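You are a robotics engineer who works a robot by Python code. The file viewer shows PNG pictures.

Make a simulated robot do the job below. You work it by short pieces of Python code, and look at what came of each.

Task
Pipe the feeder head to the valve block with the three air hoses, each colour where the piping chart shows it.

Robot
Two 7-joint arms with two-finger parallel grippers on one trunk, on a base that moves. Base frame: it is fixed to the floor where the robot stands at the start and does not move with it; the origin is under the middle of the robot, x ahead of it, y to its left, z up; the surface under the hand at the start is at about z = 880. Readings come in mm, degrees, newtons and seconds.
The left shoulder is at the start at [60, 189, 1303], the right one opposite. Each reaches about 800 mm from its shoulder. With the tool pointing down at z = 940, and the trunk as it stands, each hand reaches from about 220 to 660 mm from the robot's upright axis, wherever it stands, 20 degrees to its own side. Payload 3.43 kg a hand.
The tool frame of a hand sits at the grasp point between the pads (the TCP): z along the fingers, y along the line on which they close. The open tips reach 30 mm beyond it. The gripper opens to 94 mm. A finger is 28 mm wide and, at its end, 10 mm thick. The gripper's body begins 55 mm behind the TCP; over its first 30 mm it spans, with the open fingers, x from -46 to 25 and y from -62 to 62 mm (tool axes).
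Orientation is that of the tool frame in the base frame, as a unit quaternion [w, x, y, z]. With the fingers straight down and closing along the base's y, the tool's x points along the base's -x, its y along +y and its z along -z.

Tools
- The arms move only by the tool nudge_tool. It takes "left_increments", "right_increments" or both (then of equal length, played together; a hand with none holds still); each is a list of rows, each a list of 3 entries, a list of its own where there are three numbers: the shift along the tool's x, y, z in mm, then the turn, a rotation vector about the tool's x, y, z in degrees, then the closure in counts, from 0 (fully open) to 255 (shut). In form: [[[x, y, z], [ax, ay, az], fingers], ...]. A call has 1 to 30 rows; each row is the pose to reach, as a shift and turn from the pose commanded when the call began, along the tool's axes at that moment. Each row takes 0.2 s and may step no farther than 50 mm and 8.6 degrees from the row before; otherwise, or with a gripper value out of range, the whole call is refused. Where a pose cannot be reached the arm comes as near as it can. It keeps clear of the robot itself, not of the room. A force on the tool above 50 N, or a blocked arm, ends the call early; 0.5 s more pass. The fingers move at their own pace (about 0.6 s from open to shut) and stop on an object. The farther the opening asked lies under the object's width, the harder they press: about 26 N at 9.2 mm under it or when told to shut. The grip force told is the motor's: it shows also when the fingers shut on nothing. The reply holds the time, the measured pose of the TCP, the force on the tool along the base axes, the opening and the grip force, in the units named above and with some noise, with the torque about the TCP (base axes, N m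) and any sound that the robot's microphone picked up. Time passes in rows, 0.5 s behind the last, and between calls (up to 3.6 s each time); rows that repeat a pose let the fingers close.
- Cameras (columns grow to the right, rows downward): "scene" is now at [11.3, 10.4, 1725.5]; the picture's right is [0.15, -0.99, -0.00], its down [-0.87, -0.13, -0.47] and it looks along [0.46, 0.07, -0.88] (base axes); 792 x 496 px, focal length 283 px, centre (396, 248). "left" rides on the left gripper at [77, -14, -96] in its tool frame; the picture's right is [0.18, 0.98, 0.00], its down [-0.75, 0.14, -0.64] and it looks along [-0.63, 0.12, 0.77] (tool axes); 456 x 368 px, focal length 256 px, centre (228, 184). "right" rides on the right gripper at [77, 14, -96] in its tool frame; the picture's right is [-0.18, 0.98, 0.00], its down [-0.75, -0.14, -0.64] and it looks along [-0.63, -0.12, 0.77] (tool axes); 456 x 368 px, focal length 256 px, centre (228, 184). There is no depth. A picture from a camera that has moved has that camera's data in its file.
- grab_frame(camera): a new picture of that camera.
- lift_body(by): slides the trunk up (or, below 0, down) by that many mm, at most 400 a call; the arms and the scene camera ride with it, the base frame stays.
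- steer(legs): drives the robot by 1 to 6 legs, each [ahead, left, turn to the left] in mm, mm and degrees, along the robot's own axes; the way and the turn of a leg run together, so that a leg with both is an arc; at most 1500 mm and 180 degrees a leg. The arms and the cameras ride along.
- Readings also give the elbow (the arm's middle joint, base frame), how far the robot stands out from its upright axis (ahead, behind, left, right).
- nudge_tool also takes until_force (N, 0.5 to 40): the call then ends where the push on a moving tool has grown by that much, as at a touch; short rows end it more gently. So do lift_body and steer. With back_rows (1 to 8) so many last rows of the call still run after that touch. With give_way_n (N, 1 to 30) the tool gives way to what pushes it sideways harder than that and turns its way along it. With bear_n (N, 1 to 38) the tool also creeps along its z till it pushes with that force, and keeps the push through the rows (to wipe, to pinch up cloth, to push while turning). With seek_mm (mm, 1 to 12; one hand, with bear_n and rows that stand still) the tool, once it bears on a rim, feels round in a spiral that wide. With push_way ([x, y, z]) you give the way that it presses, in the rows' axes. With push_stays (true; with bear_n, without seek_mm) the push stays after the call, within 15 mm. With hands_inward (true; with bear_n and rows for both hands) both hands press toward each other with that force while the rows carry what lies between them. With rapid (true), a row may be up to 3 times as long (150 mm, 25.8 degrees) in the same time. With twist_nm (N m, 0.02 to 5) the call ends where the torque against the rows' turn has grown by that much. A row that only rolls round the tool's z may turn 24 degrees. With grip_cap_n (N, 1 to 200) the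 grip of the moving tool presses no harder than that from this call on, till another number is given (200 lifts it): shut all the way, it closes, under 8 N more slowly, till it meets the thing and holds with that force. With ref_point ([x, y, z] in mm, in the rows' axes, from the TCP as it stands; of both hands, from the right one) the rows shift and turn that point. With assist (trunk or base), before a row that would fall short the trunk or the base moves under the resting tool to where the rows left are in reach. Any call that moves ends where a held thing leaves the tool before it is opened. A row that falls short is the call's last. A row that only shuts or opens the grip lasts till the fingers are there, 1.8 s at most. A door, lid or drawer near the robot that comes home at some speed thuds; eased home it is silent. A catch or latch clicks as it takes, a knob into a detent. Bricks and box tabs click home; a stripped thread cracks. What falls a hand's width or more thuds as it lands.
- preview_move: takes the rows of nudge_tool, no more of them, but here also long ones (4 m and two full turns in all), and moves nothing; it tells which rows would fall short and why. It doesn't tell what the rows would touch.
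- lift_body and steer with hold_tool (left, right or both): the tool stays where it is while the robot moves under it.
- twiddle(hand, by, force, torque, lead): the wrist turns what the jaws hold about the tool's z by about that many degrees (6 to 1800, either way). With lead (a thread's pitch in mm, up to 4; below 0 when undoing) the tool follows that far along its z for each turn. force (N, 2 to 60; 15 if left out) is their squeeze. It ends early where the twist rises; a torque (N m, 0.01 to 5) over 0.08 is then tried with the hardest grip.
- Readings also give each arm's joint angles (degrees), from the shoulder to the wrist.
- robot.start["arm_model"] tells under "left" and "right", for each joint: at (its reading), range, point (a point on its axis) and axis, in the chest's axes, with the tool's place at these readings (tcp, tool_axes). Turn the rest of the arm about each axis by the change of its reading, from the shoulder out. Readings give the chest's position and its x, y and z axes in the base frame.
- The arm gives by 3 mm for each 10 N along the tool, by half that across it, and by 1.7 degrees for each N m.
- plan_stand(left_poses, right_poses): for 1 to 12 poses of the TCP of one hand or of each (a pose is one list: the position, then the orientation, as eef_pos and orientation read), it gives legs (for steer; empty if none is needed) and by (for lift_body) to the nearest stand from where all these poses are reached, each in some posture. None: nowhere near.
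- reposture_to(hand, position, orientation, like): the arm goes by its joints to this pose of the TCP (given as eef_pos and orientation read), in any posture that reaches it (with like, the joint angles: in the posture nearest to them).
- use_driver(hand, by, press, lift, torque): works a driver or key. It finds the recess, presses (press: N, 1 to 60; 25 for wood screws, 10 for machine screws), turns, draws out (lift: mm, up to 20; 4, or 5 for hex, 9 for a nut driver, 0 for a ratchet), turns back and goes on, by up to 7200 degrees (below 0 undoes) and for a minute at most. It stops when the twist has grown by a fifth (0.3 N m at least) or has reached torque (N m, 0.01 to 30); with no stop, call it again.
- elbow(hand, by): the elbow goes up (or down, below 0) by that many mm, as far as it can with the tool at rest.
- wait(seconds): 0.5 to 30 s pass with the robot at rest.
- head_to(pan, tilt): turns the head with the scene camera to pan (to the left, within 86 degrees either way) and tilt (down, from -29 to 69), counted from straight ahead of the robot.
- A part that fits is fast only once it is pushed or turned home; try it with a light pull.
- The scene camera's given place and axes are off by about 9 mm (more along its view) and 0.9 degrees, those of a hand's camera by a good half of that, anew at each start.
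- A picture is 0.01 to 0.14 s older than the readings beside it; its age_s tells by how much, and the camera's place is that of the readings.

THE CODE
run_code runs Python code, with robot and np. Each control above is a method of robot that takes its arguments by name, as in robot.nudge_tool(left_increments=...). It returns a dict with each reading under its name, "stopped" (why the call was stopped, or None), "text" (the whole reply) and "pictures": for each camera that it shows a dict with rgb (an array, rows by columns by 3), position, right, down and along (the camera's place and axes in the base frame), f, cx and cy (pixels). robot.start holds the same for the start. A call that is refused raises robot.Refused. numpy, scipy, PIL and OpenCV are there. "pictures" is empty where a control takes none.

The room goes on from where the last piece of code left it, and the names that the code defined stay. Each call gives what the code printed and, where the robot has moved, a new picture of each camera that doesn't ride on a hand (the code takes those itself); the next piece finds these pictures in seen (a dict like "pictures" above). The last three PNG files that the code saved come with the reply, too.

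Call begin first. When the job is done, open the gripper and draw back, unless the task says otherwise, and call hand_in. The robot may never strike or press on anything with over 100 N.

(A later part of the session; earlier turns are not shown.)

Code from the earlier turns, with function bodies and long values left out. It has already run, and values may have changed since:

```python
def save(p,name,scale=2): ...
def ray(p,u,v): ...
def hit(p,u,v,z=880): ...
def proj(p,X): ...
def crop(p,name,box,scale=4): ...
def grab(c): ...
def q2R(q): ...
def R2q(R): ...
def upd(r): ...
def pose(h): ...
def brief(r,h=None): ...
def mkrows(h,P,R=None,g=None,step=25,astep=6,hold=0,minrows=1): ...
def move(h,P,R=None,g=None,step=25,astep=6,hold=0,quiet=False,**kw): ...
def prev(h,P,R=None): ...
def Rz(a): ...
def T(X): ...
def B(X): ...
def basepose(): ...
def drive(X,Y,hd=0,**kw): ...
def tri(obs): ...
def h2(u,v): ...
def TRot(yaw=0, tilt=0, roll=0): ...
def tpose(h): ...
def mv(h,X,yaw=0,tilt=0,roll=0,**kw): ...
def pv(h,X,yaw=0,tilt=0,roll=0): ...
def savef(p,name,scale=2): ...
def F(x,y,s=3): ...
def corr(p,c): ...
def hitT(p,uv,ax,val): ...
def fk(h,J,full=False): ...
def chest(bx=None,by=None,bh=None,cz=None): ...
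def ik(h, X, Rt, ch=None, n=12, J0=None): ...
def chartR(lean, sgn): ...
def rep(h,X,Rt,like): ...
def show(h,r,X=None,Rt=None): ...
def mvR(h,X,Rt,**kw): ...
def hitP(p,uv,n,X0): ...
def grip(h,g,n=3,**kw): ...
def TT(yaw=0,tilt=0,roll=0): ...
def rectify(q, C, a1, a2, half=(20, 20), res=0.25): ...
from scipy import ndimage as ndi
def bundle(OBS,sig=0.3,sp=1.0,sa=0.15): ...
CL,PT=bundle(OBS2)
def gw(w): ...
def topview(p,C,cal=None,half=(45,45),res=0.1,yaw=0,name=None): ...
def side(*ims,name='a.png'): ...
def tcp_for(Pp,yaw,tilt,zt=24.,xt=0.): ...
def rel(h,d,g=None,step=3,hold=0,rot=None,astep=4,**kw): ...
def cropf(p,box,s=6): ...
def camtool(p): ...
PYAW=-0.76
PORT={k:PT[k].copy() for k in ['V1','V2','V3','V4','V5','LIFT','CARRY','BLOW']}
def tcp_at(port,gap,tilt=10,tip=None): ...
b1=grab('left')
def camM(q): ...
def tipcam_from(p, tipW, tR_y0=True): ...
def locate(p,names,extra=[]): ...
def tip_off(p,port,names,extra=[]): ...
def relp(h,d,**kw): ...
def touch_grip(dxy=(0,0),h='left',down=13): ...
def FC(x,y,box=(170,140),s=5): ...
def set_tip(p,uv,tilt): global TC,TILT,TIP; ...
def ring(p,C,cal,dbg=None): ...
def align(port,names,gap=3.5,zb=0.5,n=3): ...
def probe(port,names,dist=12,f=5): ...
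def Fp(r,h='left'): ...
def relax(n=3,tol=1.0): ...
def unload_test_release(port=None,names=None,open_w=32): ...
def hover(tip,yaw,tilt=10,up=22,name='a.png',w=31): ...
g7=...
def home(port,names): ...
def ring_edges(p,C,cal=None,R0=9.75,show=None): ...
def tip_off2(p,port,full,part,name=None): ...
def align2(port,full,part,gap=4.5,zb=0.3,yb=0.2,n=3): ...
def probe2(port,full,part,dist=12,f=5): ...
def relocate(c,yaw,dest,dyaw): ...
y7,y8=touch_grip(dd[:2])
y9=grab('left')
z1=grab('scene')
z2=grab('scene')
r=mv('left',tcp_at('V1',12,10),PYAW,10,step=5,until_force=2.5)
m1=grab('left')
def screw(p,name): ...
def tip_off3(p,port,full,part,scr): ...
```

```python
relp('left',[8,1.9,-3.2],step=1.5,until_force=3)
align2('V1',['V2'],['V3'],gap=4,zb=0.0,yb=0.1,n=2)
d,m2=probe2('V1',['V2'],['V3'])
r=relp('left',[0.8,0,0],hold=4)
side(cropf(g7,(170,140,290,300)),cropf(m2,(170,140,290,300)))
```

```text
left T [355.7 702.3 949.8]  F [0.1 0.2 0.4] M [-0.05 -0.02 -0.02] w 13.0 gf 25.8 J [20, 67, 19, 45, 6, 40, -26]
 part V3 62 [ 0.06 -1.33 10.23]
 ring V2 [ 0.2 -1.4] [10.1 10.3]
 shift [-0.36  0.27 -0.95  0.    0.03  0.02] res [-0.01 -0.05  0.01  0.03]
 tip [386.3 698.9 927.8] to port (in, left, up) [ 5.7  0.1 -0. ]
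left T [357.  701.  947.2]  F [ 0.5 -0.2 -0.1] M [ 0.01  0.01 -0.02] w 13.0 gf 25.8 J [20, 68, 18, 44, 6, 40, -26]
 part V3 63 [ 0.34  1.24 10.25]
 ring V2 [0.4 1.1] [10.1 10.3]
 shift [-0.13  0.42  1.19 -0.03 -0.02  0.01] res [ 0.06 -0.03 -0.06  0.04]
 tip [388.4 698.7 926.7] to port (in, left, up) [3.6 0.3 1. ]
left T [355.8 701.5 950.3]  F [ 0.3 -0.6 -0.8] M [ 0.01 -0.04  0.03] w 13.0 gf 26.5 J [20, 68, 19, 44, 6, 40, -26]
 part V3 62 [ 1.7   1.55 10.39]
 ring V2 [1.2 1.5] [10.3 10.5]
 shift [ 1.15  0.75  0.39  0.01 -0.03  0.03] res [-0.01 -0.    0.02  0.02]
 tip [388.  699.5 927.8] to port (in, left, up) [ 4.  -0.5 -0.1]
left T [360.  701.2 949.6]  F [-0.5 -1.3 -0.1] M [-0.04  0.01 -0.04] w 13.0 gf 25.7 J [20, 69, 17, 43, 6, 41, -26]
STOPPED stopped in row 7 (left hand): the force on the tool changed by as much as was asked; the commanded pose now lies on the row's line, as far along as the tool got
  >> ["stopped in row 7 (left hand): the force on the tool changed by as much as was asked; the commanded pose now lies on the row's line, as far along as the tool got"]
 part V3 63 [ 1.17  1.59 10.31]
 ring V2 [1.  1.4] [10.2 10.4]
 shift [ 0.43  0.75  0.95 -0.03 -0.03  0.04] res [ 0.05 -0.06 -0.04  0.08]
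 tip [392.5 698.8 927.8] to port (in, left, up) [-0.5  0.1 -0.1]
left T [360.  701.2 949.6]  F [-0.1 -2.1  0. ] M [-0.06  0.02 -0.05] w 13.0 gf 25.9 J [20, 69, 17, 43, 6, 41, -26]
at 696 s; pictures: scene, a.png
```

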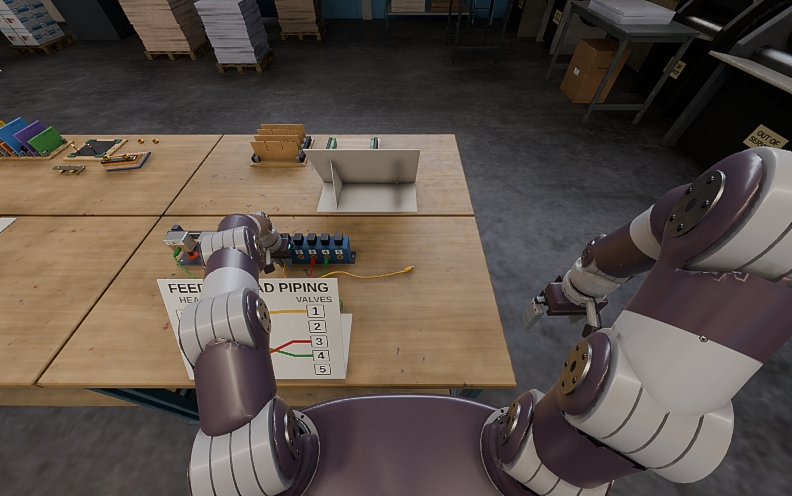

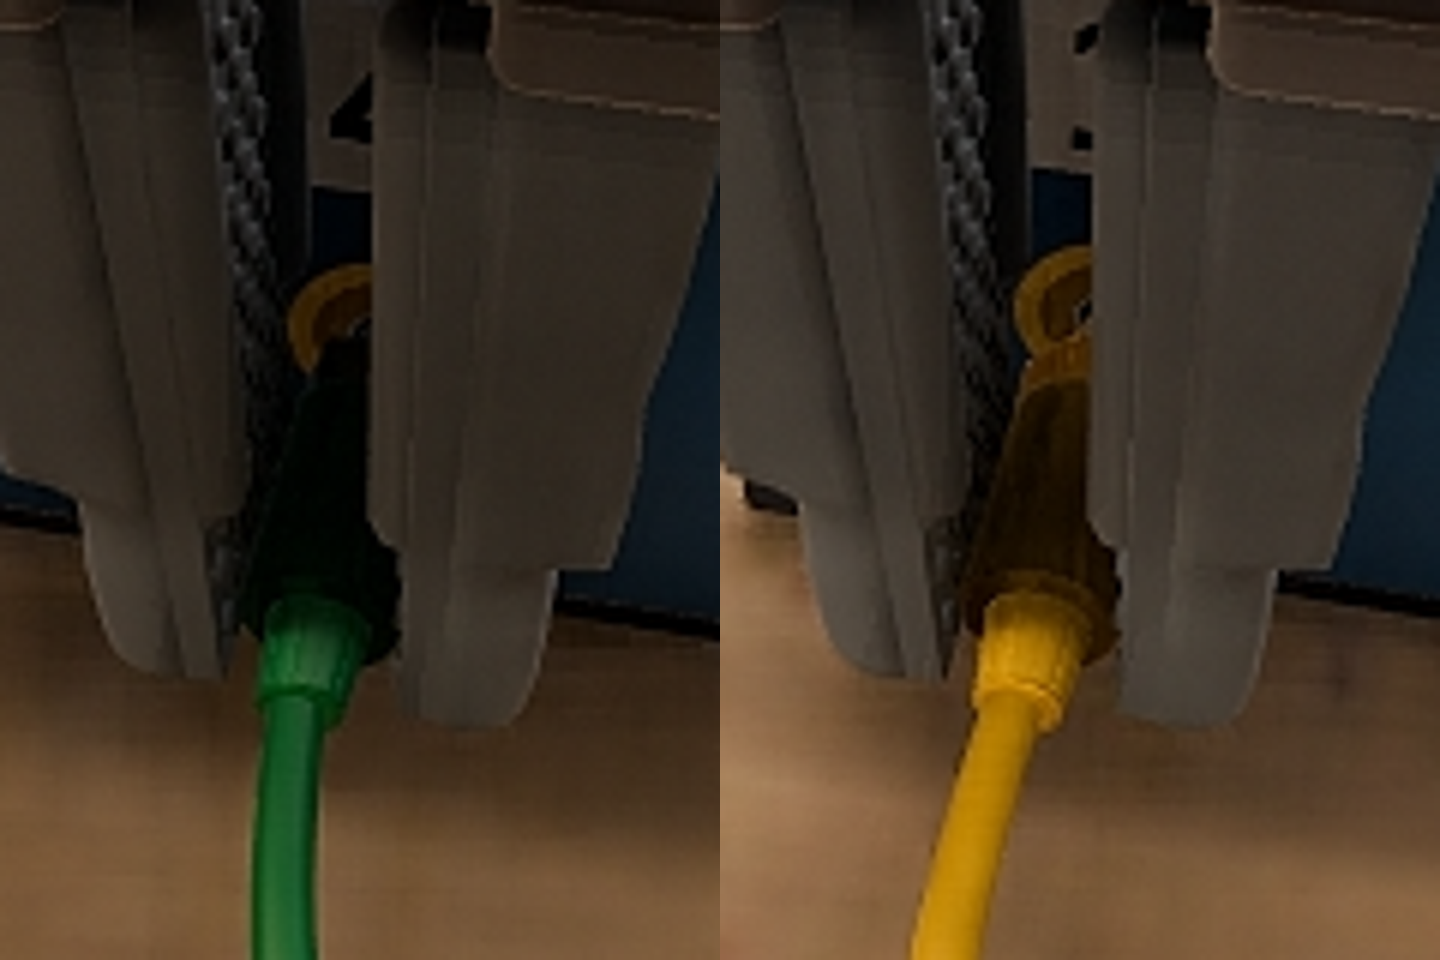

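```python
relp('left',[0,-0.5,0],hold=2)
d,m3=probe2('V1',['V2'],['V3'],dist=6,f=6)
r=upd(robot.wait(seconds=0.5)); show('left',r)
if d[0]<-2.8:
    r=relp('left',[9,0,0],step=0.6,until_force=15,hold=2); snap='snap' in r['text']
    m4=grab('left'); d,q=tip_off2(m4,'V1',['V2'],['V3'])
    if snap: ok=unload_test_release()
m5=grab('left'); savef(m5,'a.png',3)
```

```text
left T [360.  701.2 949.6]  F [-0.2 -2.1  0.1] M [-0.04 -0.01 -0.02] w 13.0 gf 25.8 J [20, 69, 17, 43, 6, 41, -26]
left T [362.9 700.2 949.3]  F [-5.7 -0.5  0.5] M [ 0.02  0.14 -0.02] w 13.0 gf 25.7 J [20, 71, 16, 41, 5, 43, -25]
 part V3 63 [-0.66 -0.96 10.22]
 ring V2 [-0.4 -0.9] [10.1 10.3]
 shift [-0.51 -0.23 -0.37  0.    0.02 -0.01] res [-0.    0.01 -0.   -0.02]
 tip [395.2 698.7 928. ] to port (in, left, up) [-3.3  0.2 -0.2]
left T [362.9 700.2 949.3]  F [-5.6 -0.3 -0.7] M [-0.02  0.14  0.02] w 13.0 gf 25.9 J [20, 71, 16, 41, 5, 43, -25]
left T [369.4 700.6 950.4]  F [-13.7   0.8   1.9] M [0.01 0.26 0.08] w 13.0 gf 26.1 J [20, 75, 13, 38, 5, 46, -24]
  >> ['heard: snap']
 part V3 64 [ 0.02  1.99 10.27]
 ring V2 [-0.  2.] [10.2 10.4]
 shift [ 0.12 -0.03  1.72 -0.02 -0.03 -0.01] res [ 0.05  0.02 -0.05 -0.  ]
 tip [401.9 698.5 927.9] to port (in, left, up) [-9.9  0.3 -0.1]
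left T [369.3 700.5 950.2]  F [-5.2  0.5 -0.8] M [0.01 0.16 0.03] w 13.0 gf 25.9 J [20, 73, 14, 39, 5, 45, -24]
left T [369.2 700.5 950.1]  F [-3.   1.7  0.6] M [0.01 0.08 0.11] w 13.0 gf 26.4 J [20, 73, 15, 39, 5, 44, -24]
left T [369.1 700.6 950. ]  F [ 2.  -0.6 -2.4] M [-0.01  0.02  0.  ] w 13.0 gf 26.1 J [20, 72, 15, 40, 6, 44, -25]
left T [369.1 700.6 950. ]  F [ 0.4 -0.6 -0.2] M [-0.04  0.04  0.  ] w 13.0 gf 25.2 J [20, 72, 15, 40, 6, 44, -25]
left T [369.  700.6 949.9]  F [ 4.  -1.  -0.9] M [-0.02 -0.04  0.01] w 13.0 gf 25.7 J [20, 72, 16, 40, 6, 43, -25]
PULL [ 4.  -0.9 -0.9]
left T [369.  700.6 950. ]  F [-0.1 -0.9  0.2] M [-0.05  0.01 -0.03] w 13.0 gf 25.9 J [20, 72, 15, 40, 6, 44, -25]
left T [369.3 700.8 949.9]  F [ 0.3 -0.1 -0. ] M [ 0.05 -0.04 -0.02] w 32.2 gf 0.1 J [20, 72, 15, 40, 6, 44, -25]
left T [365.5 701.1 983.3]  F [1.3 0.9 0. ] M [ 0.01  0.   -0.02] w 32.2 gf 0.1 J [20, 66, 16, 44, 6, 44, -25]
at 714 s; pictures: scene, a.png
```

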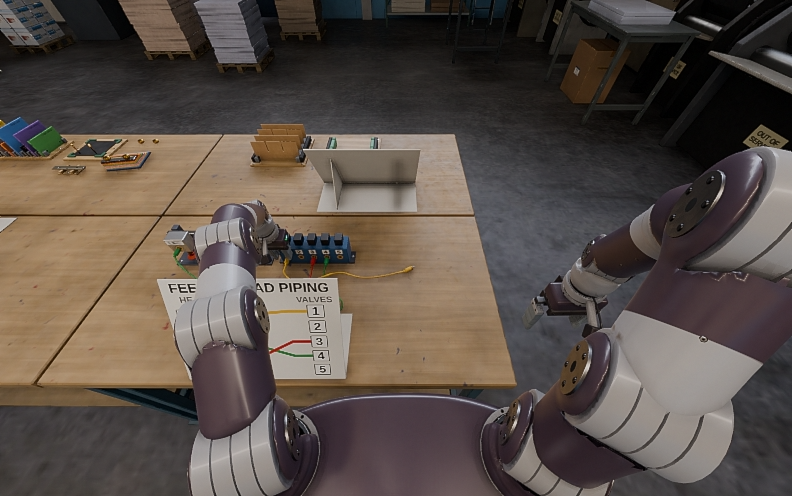

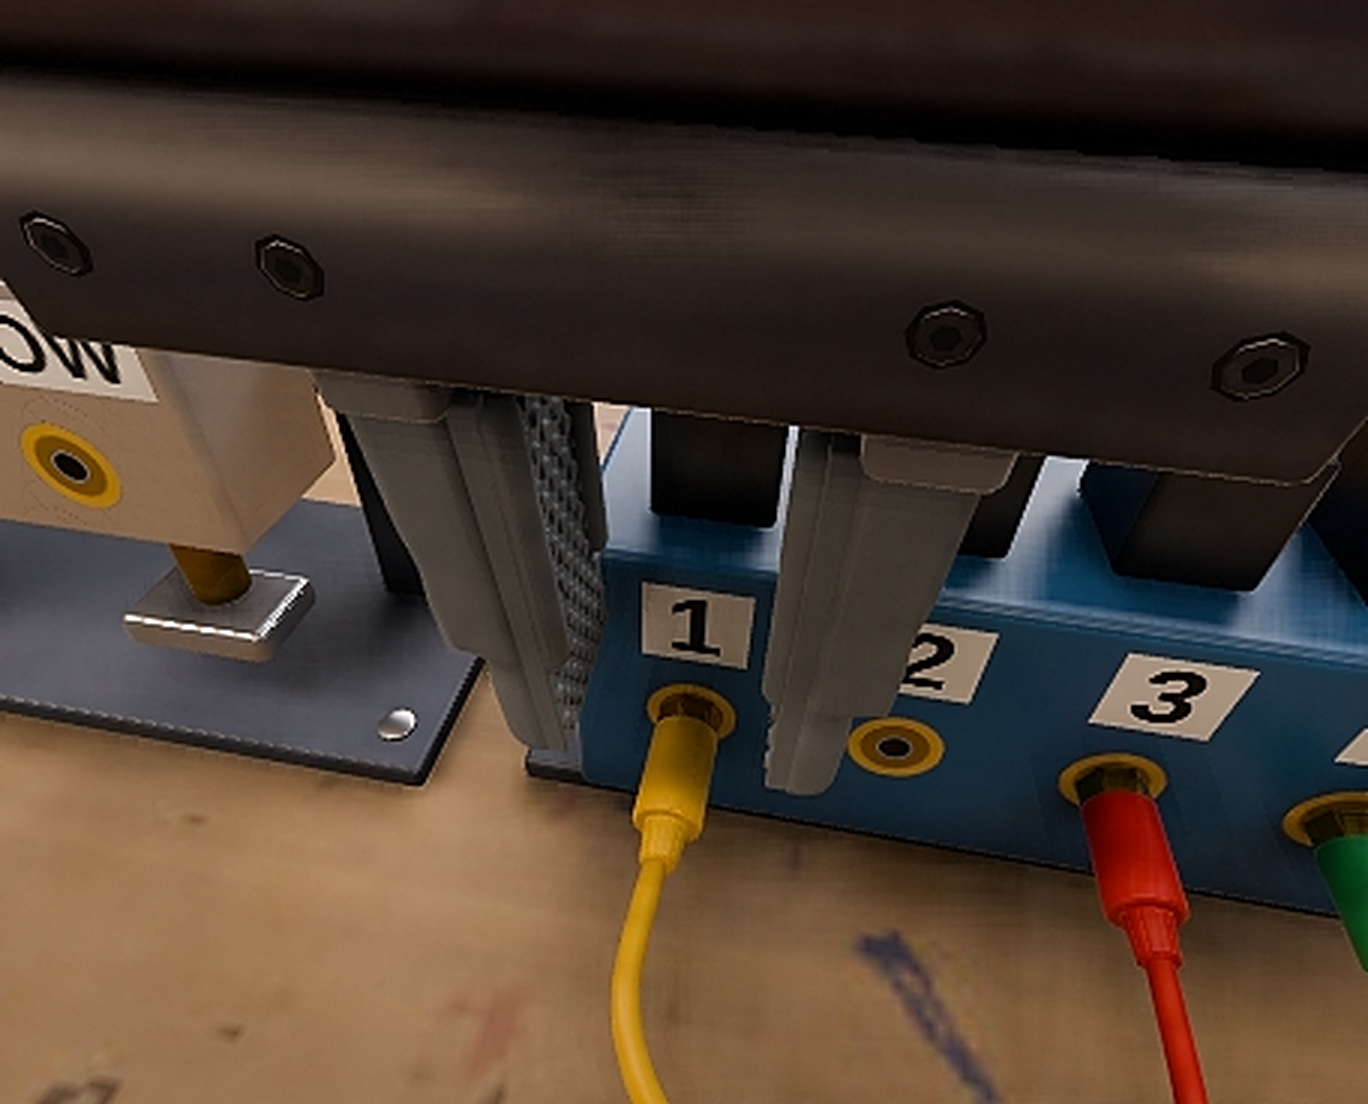

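```python
print(T(hit(seen['scene'],409,269,889)))
mv('left',[335,660,1080],0,10,step=15)
mv('left',[330,480,1080],-30,10,g=gw(70))
drive(-245,215)
mv('left',[340,305,1040],-68,10)
n1=grab('left'); savef(n1,'a.png',2)
topview(n1,[355,280,889],half=(50,50),res=0.125,name='b.png')
```

```text
[371.3594359 280.797231  889.       ]
left T [ 336.9  659.8 1082. ] err [ 1.9 -0.2  2. ] aerr [-0.1  0.1 -0. ] F [0.1 0.  0.3] w 32.2 gf 0.0 J [17, 43, 22, 61, 4, 44, -20]
left T [ 328.4  481.5 1081.4] err [-1.6  1.5  1.4] aerr [-0.1 -0.2  0.4] F [0.2 0.4 0.2] w 70.0 gf 0.0 J [-2, 37, 26, 68, 7, 40, -33]
base [-2.435e+02  2.158e+02  1.000e-01] None [610.0, 255.0, 262.0, 400.0]
left T [ 338.1  305.1 1039.4] err [-1.9  0.1 -0.6] aerr [0.1 0.3 0.1] F [ 1.  -0.5  0.7] w 70.0 gf 0.1 J [-8, 49, 23, 57, 12, 47, -68]
at 723 s; pictures: scene, a.png, b.png
```

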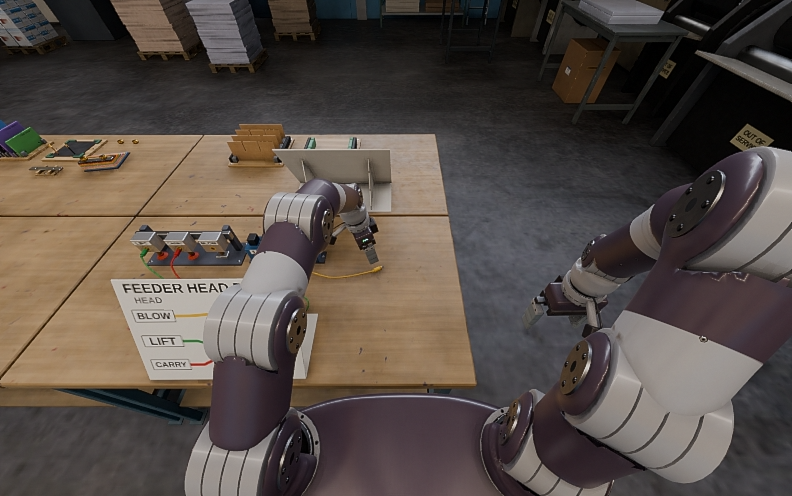

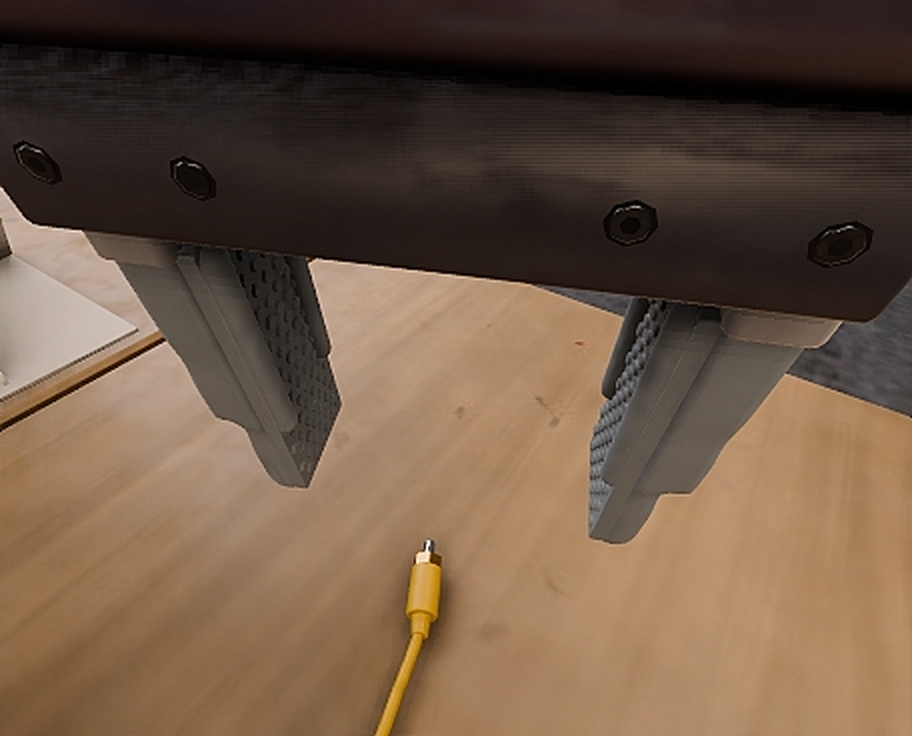

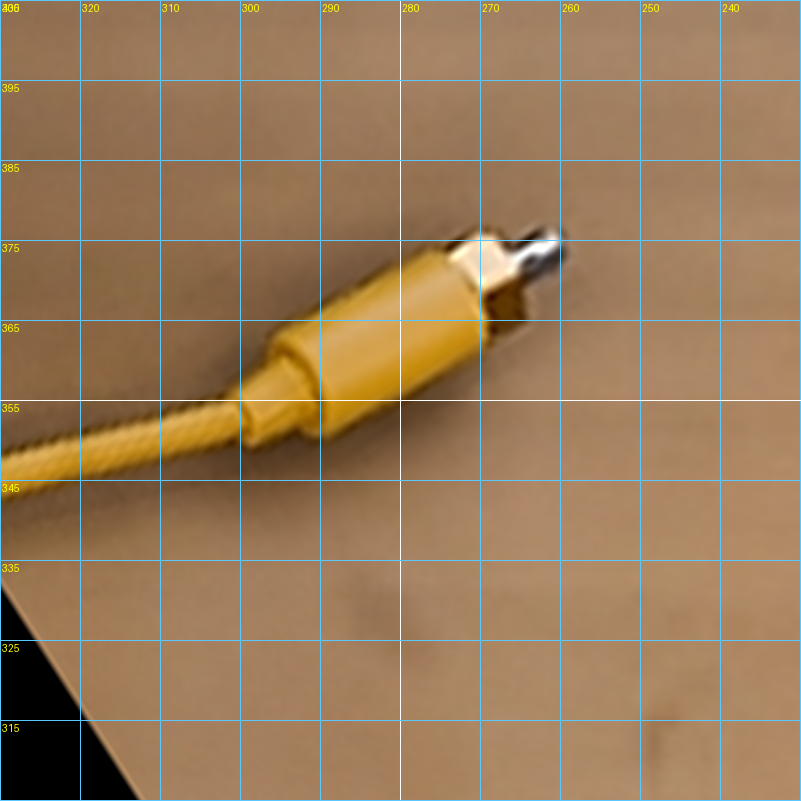

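```python
n2=hover((374.6,260),-61.2)
```

```text
IK [[-9, 79, 4, 52, 12, 39, -61]]
left T [360.5 290.7 993.6] err [ 2.1  1.2 -1. ] aerr [ 0.  -0.2  0.2] F [0.2 0.1 0.3] w 31.1 gf 0.1 J [-9, 60, 20, 49, 11, 45, -59]
left T [358.1 288.2 934.8] err [-0.3 -1.3  0.2] aerr [ 0.2 -0.2 -0.4] F [ 0.2  0.6 -0.1] w 31.1 gf 0.2 J [-10, 69, 20, 44, 12, 42, -60]
at 727 s; pictures: scene, a.png
```

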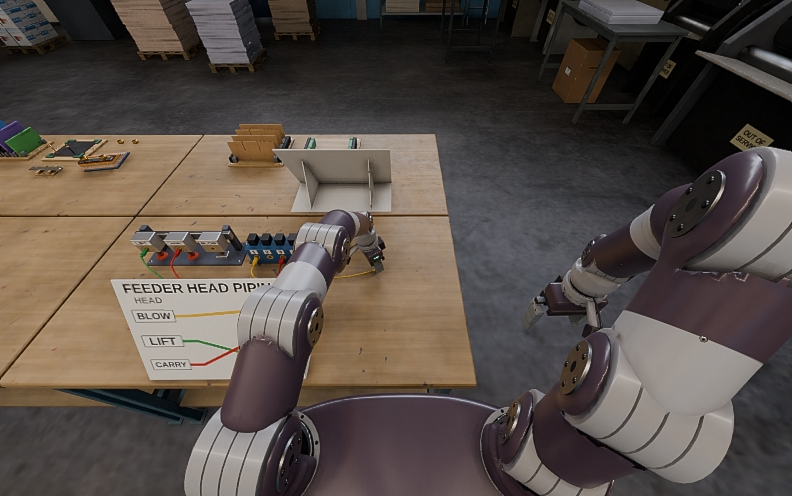

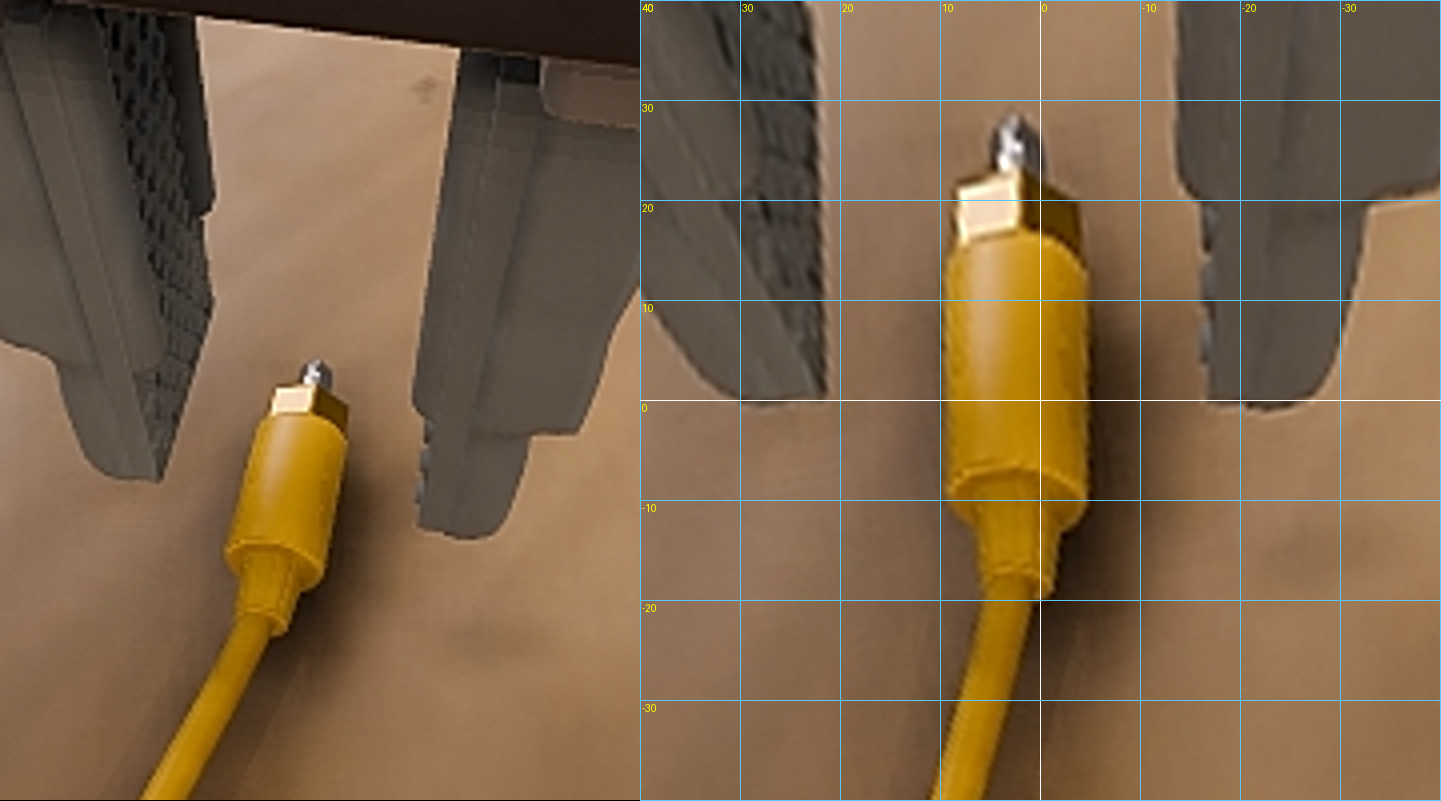

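```python
dd=Rz(-61.2)@np.array([-2,2.2,0])
n3,n4=touch_grip(dd[:2])
rel('left',[0,5,30],step=4)
n5=grab('left')
side(cropf(n3,(170,140,290,300),5),cropf(n4,(170,140,290,300),5),cropf(n5,(170,140,290,300),5))
print('tilt',np.degrees(np.arccos(-camtool(n3)[1][2,2])),np.degrees(np.arccos(-camtool(n4)[1][2,2])))
```

```text
left T [358.8 291.1 923.5]  F [-0.3  0.2 -0.2] M [-0.01 -0.01 -0.02] w 31.1 gf 0.1 J [-9, 71, 19, 43, 12, 42, -61]
left T [359.9 289.4 912.4]  F [-0.1  0.2 -0.3] M [-0.02  0.04  0.01] w 31.1 gf 0.0 J [-9, 73, 18, 41, 12, 42, -61]
STOPPED stopped in row 14 (left hand): the force on the tool changed by as much as was asked; the commanded pose now lies on the row's line, as far along as the tool got
  >> ["stopped in row 14 (left hand): the force on the tool changed by as much as was asked; the commanded pose now lies on the row's line, as far along as the tool got"]
left T [359.9 289.3 912.4]  F [ 0.2 -0.1  0.2] M [-0.01 -0.   -0.03] w 31.1 gf 0.0 J [-9, 73, 18, 41, 12, 42, -61]
elbow [ 123.  358. 1273.]
left T [360.1 289.9 912.5]  F [ 0.1 -0.4  0.4] M [ 0.01 -0.02  0.02] w 18.0 gf 0.3 J [-9, 73, 18, 41, 13, 42, -62]
left T [360.1 289.2 912.5]  F [-0.1  0.   0.2] M [ 0.03 -0.    0.01] w 13.0 gf 26.0 J [-9, 73, 18, 41, 12, 42, -62]
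left T [356.9 296.6 942. ]  F [-0.3 -0.6 -0.6] M [0.01 0.   0.  ] w 13.0 gf 26.0 J [-8, 67, 20, 45, 12, 42, -62]
tilt 9.81078804842814 10.090396108451062
at 736 s; pictures: scene, a.png
```

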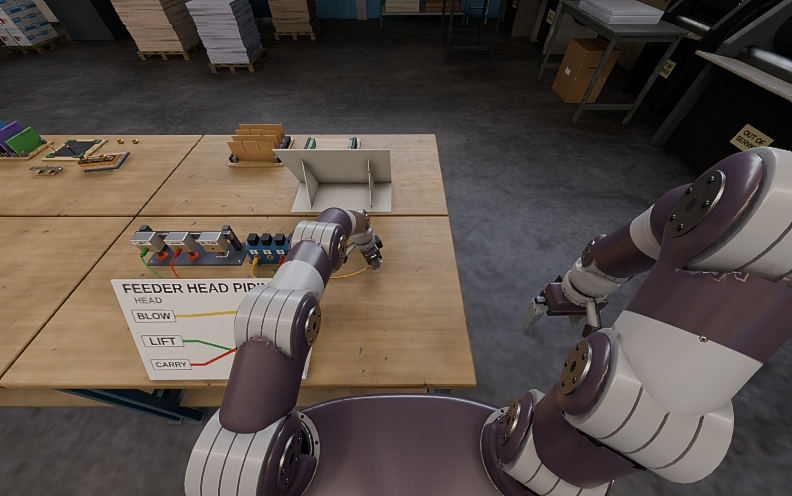

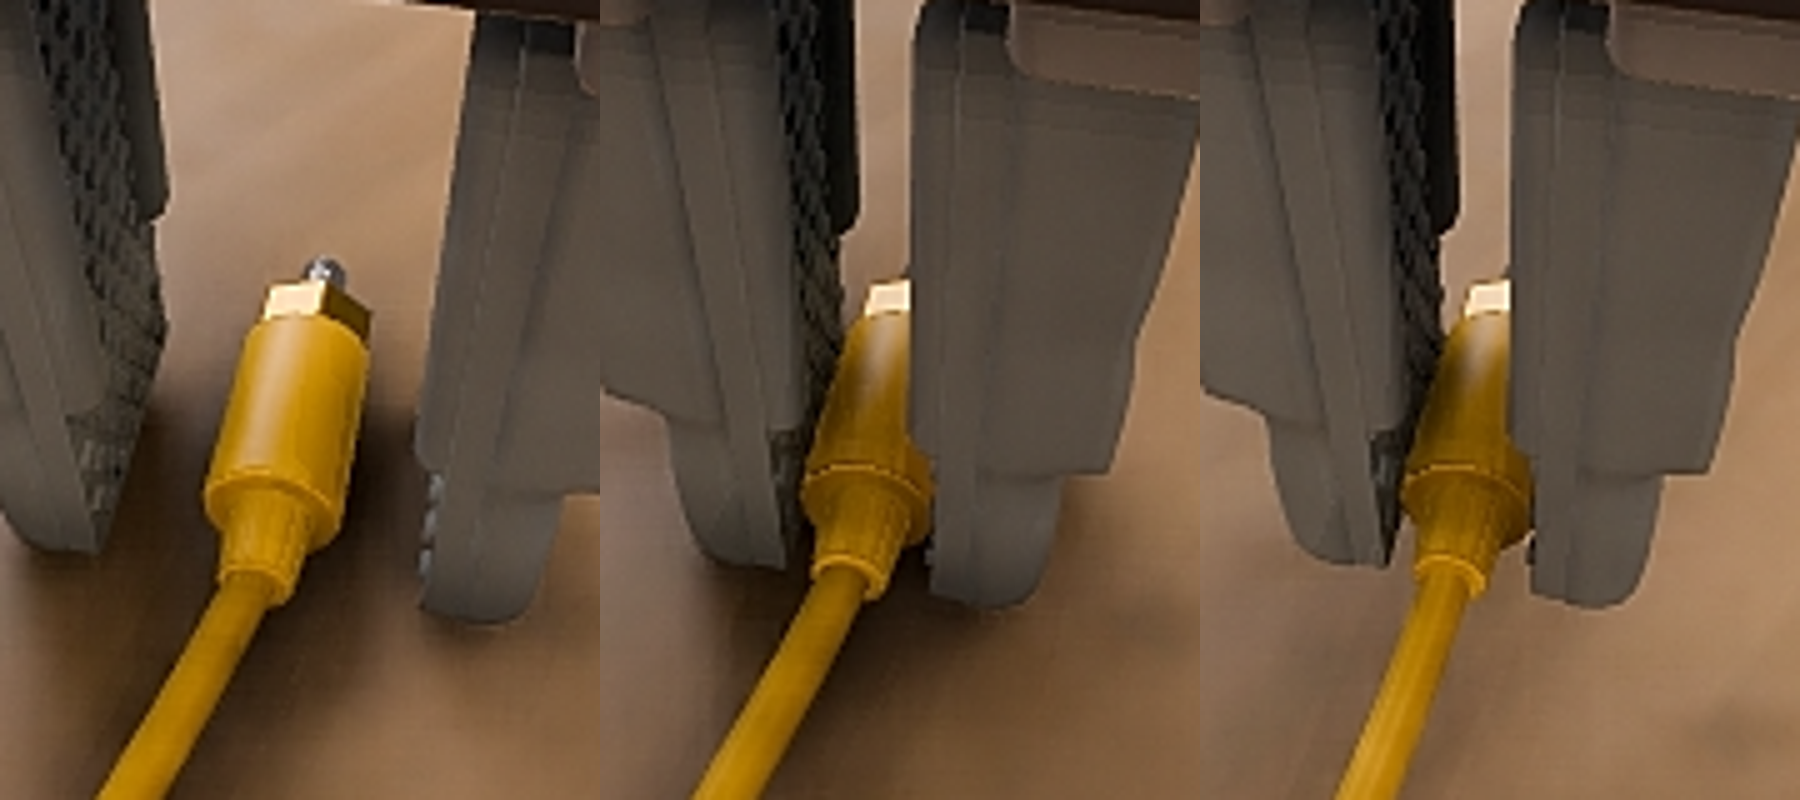

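```python
set_tip(n3,FC(325,260),10)
r=mv('left',[345,380,1070],-40,10,step=10,astep=3,until_force=2.5)
if not r['stopped']: r=mv('left',[330,500,1195],PYAW,10,step=10,astep=3,until_force=2.5)
if not r['stopped']:
    r=drive(-235,600,hold_tool='left'); show('left',r)
z2=grab('scene'); crop(z2,'a.png',(300,180,540,360),4)
if not r['stopped']: r=mv('left',[330,829,1195],PYAW,10,step=10,until_force=2.5)
z3=grab('scene'); crop(z3,'b.png',(250,180,490,360),4)
```

```text
tool z 912.5 expected 911.6 tip [374.  261.2 889.7] TIP [-28.3   0.   28.1] TC [ -4.6  -4.9 154.3]
left T [ 345.8  380.  1071.7] err [ 0.8 -0.   1.7] aerr [ 0.3  0.2 -0. ] F [-0.5 -0.4 -0.1] w 13.0 gf 25.2 J [-1, 43, 23, 62, 9, 45, -45]
left T [ 329.9  498.  1192.8] err [-0.1 -2.  -2.2] aerr [-0.   0.1  0.4] F [ 0.3  0.2 -0.8] w 13.0 gf 26.4 J [11, 31, 18, 66, 3, 55, -13]
base [-2.380e+02  4.439e+02  1.000e-01] None [603.0, 255.0, 269.0, 400.0]
left T [ 327.8  497.1 1192.7]  F [-0.7 -0.8  0. ] M [-0.    0.01 -0.01] w 13.0 gf 26.0 J [-16, 32, 18, 65, -3, 56, 17]
  >> ['cut short: leg 1']
left T [ 329.5  796.7 1193.6] err [ -0.5 -32.3  -1.4] aerr [-0.3 -0.1 -0.1] F [ 0.2 -0.5 -0.5] w 12.9 gf 26.0 J [19, 39, 8, 68, 4, 56, -22]
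  >> ['left hand out of reach, approached as far as the arm can: row 6 (row 6: joint 6 at its end (1 is at the shoulder); short by 6.0 mm and 0.0 degrees)']
at 769 s; pictures: scene, a.png, b.png
```

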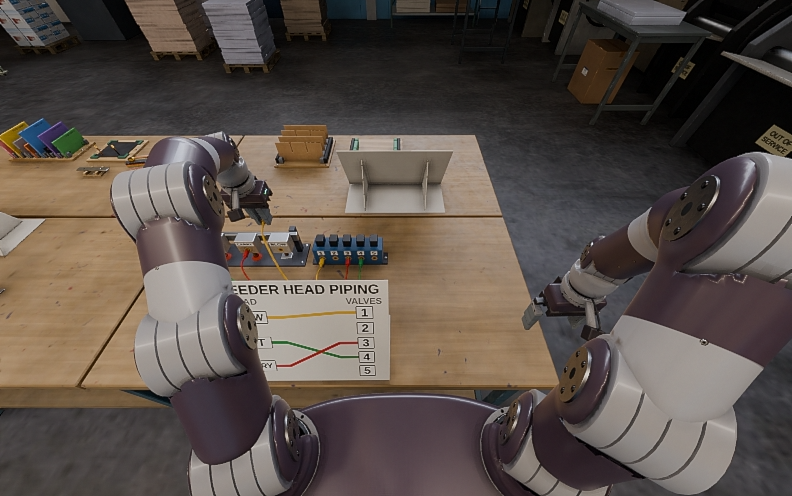

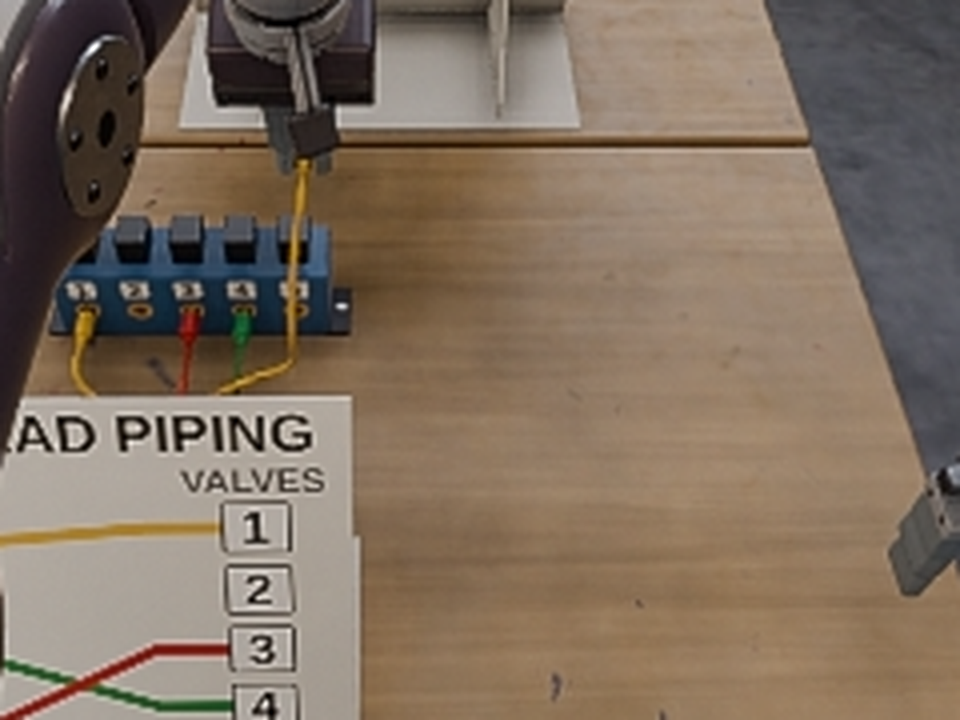

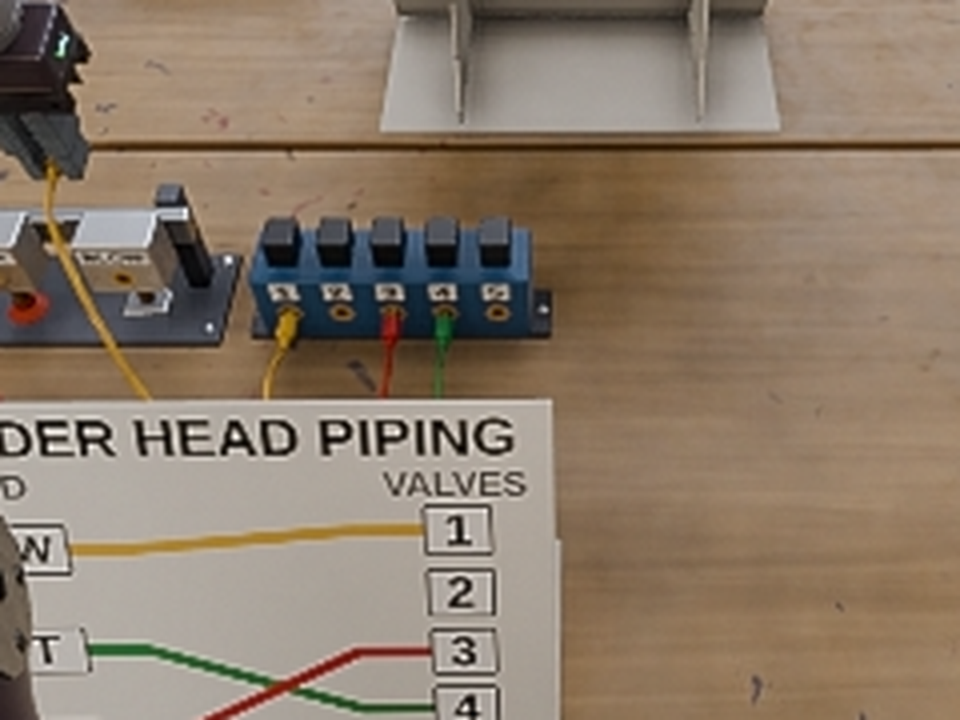

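```python
r=mv('left',[330,800,1130],PYAW,10,step=8,until_force=2.5)
r=drive(-232,600,hold_tool='left'); show('left',r)
r=mv('left',tcp_at('BLOW',25,10)+[0,0,30],PYAW,10,step=8,until_force=2.5)
if not r['stopped']: r=mv('left',tcp_at('BLOW',12,10),PYAW,10,step=5,until_force=2.5)
o1=grab('left'); savef(o1,'a.png',3)
d,q=tip_off2(o1,'BLOW',[],['CARRY','BLOW','V1'],'b.png')
side(cropf(n5,(170,140,290,300)),cropf(o1,(170,140,290,300)),name='c.png')
```

```text
left T [ 332.4  799.3 1130.1] err [ 2.4 -0.7  0.1] aerr [ 0.4 -0.4 -0.1] F [0.9 0.5 0.2] w 12.9 gf 25.7 J [19, 42, 12, 69, 4, 47, -23]
base [-2.351e+02  6.000e+02  1.000e-01] None [599.0, 255.0, 261.0, 400.0]
left T [ 331.2  802.1 1131.7]  F [ 0.2 -0.3 -0.3] M [0.01 0.   0.02] w 12.9 gf 26.4 J [1, 34, 16, 79, 0, 40, -2]
left T [ 336.3  829.5 1027.9] err [ 0.5 -0.2  0. ] aerr [-0.1 -0.3 -0.2] F [ 0.1 -0.2  0.8] w 12.9 gf 26.6 J [4, 46, 20, 74, 2, 30, -7]
left T [347.3 832.  996.8] err [-1.5  2.5 -1.1] aerr [-0.1 -0.1 -0.2] F [ 0.6  0.1 -0.2] w 12.9 gf 26.1 J [4, 52, 19, 69, 2, 29, -7]
 part CARRY 64 [-0.44  0.19  9.81]
 part V1 64 [-0.19  0.86 10.23]
 shift [ 0.13 -0.37  0.29 -0.07 -0.02  0.05] res [ 0.01 -0.03 -0.02  0.04]
 tip [380.6 828.3 975.2] to port (in, left, up) [12.9  0.8 -0.1]
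at 782 s; pictures: scene, a.png, b.png, c.png
```

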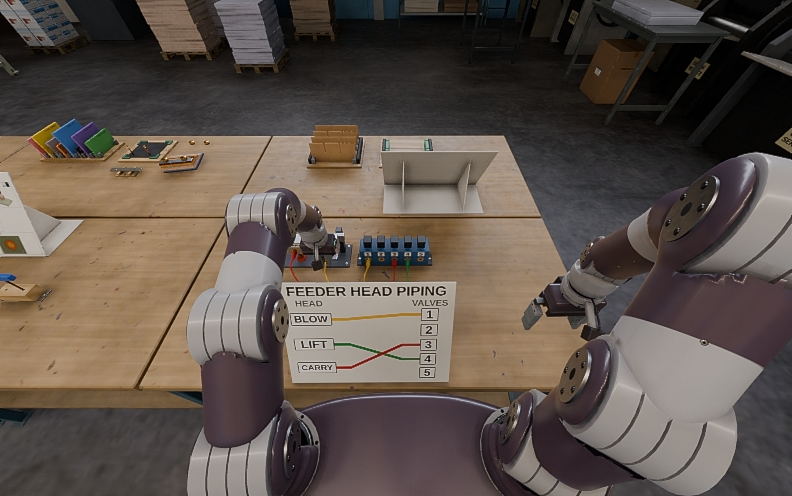

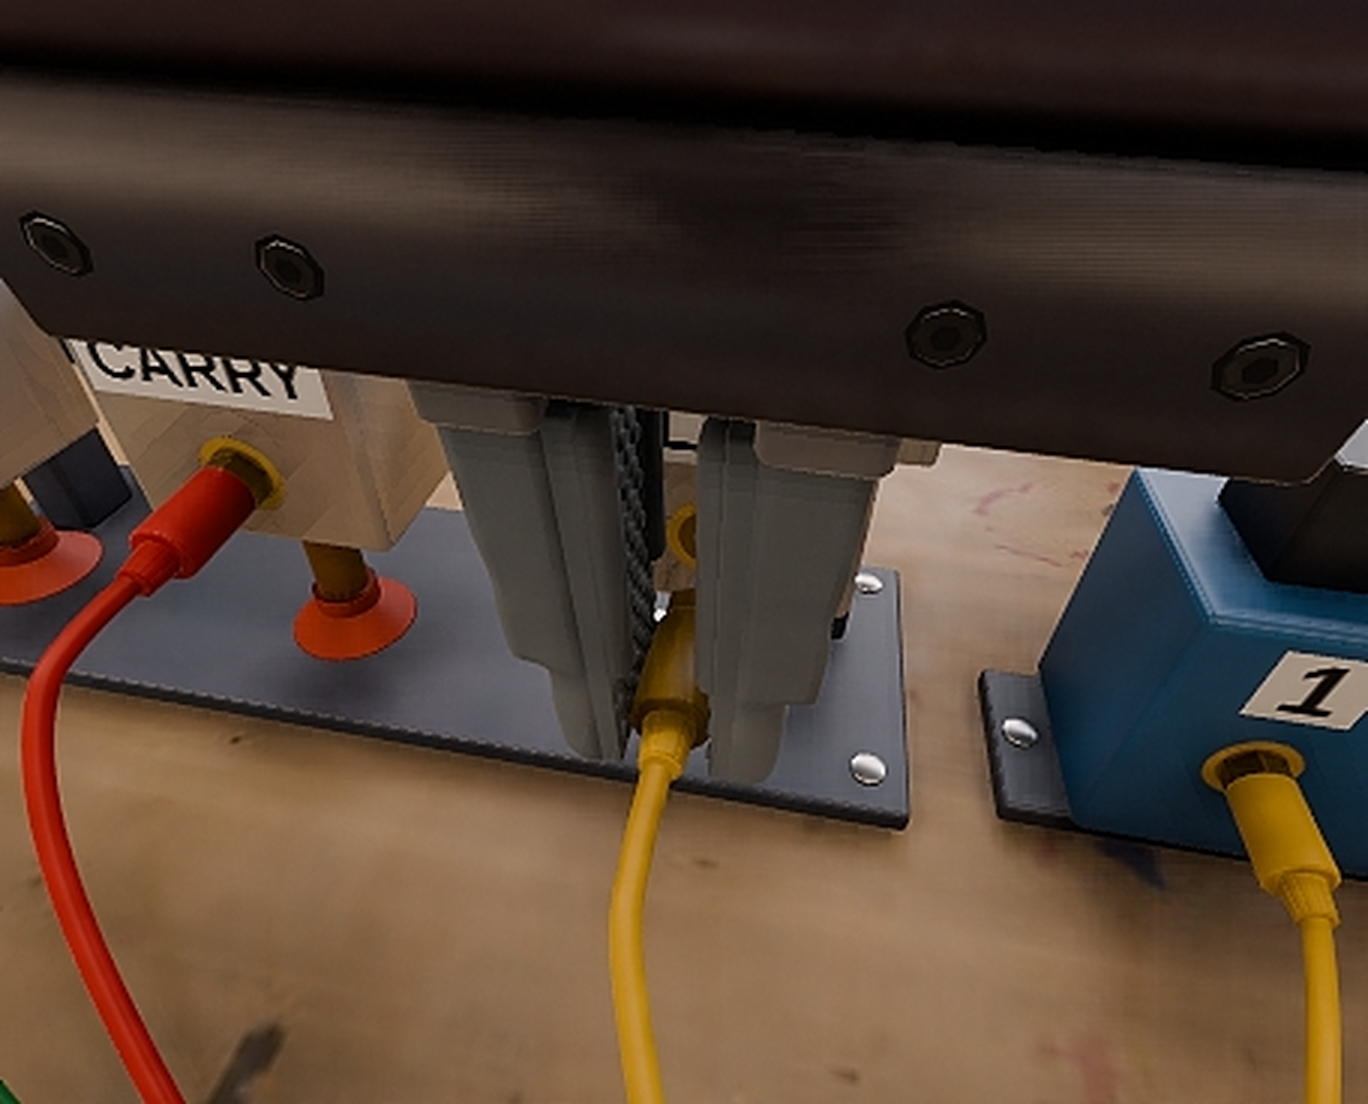

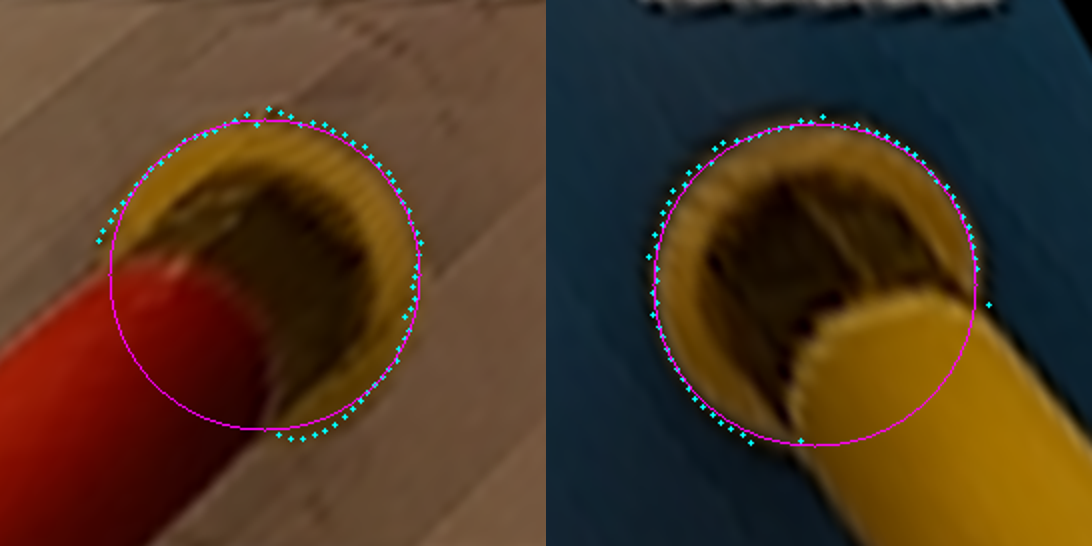

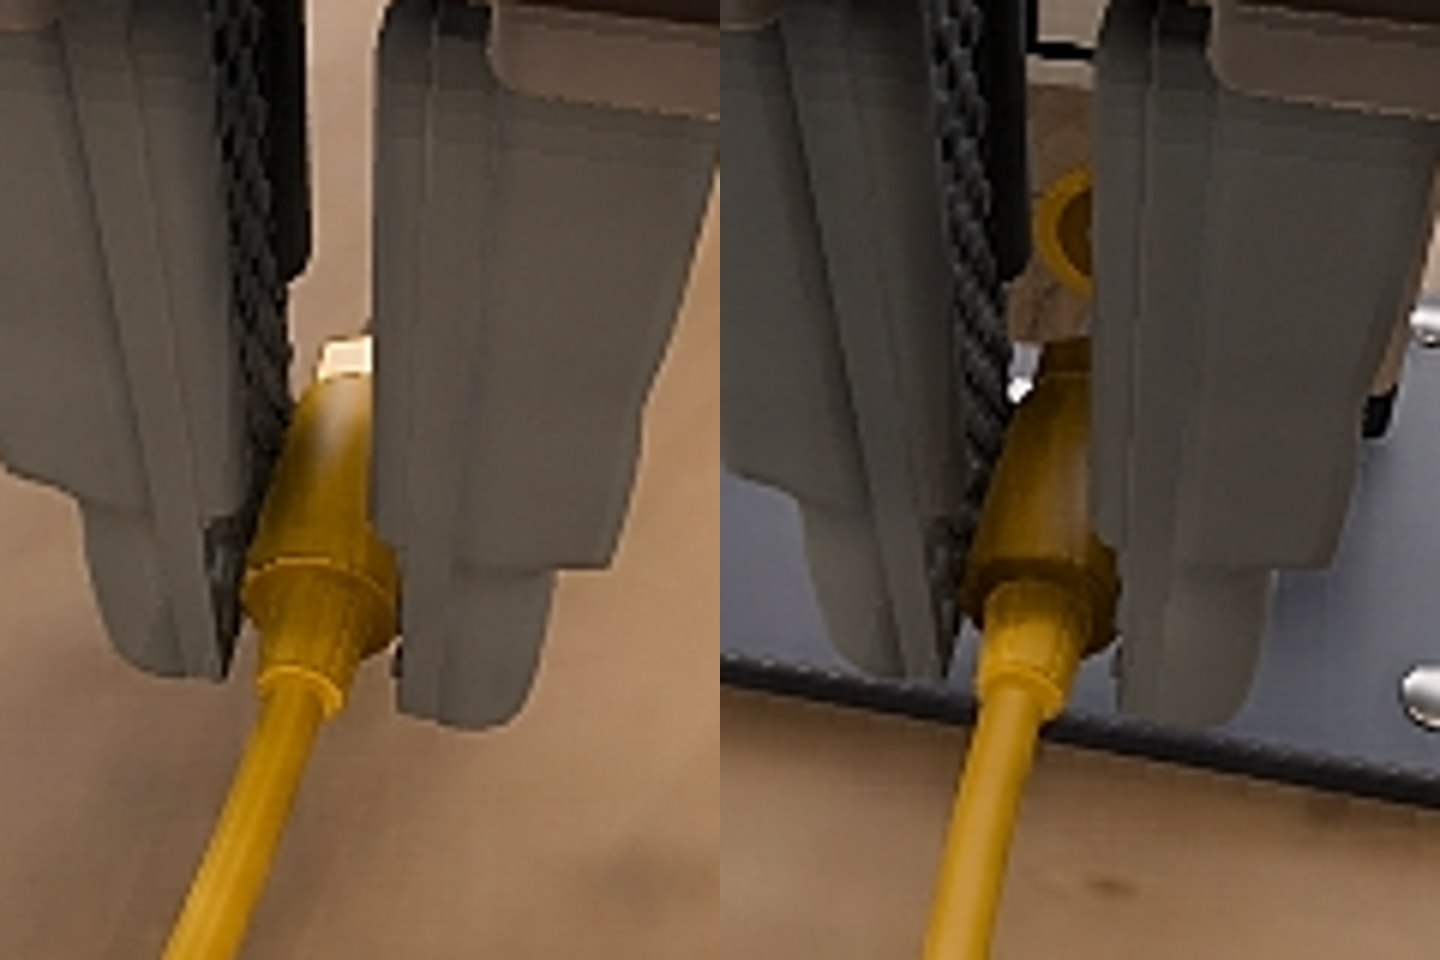

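```python
print(tpose('left'))
p=grab('left'); savef(p,'l.png',2)
```

```text
(array([347.32593787, 832.00741756, 996.8       ]), array([[-0.98437515,  0.01638448,  0.17532004],
       [ 0.01579966,  0.99986398, -0.00473112],
       [-0.17537371, -0.0018872 , -0.98450013]]))
at 782 s; pictures: l.png
```

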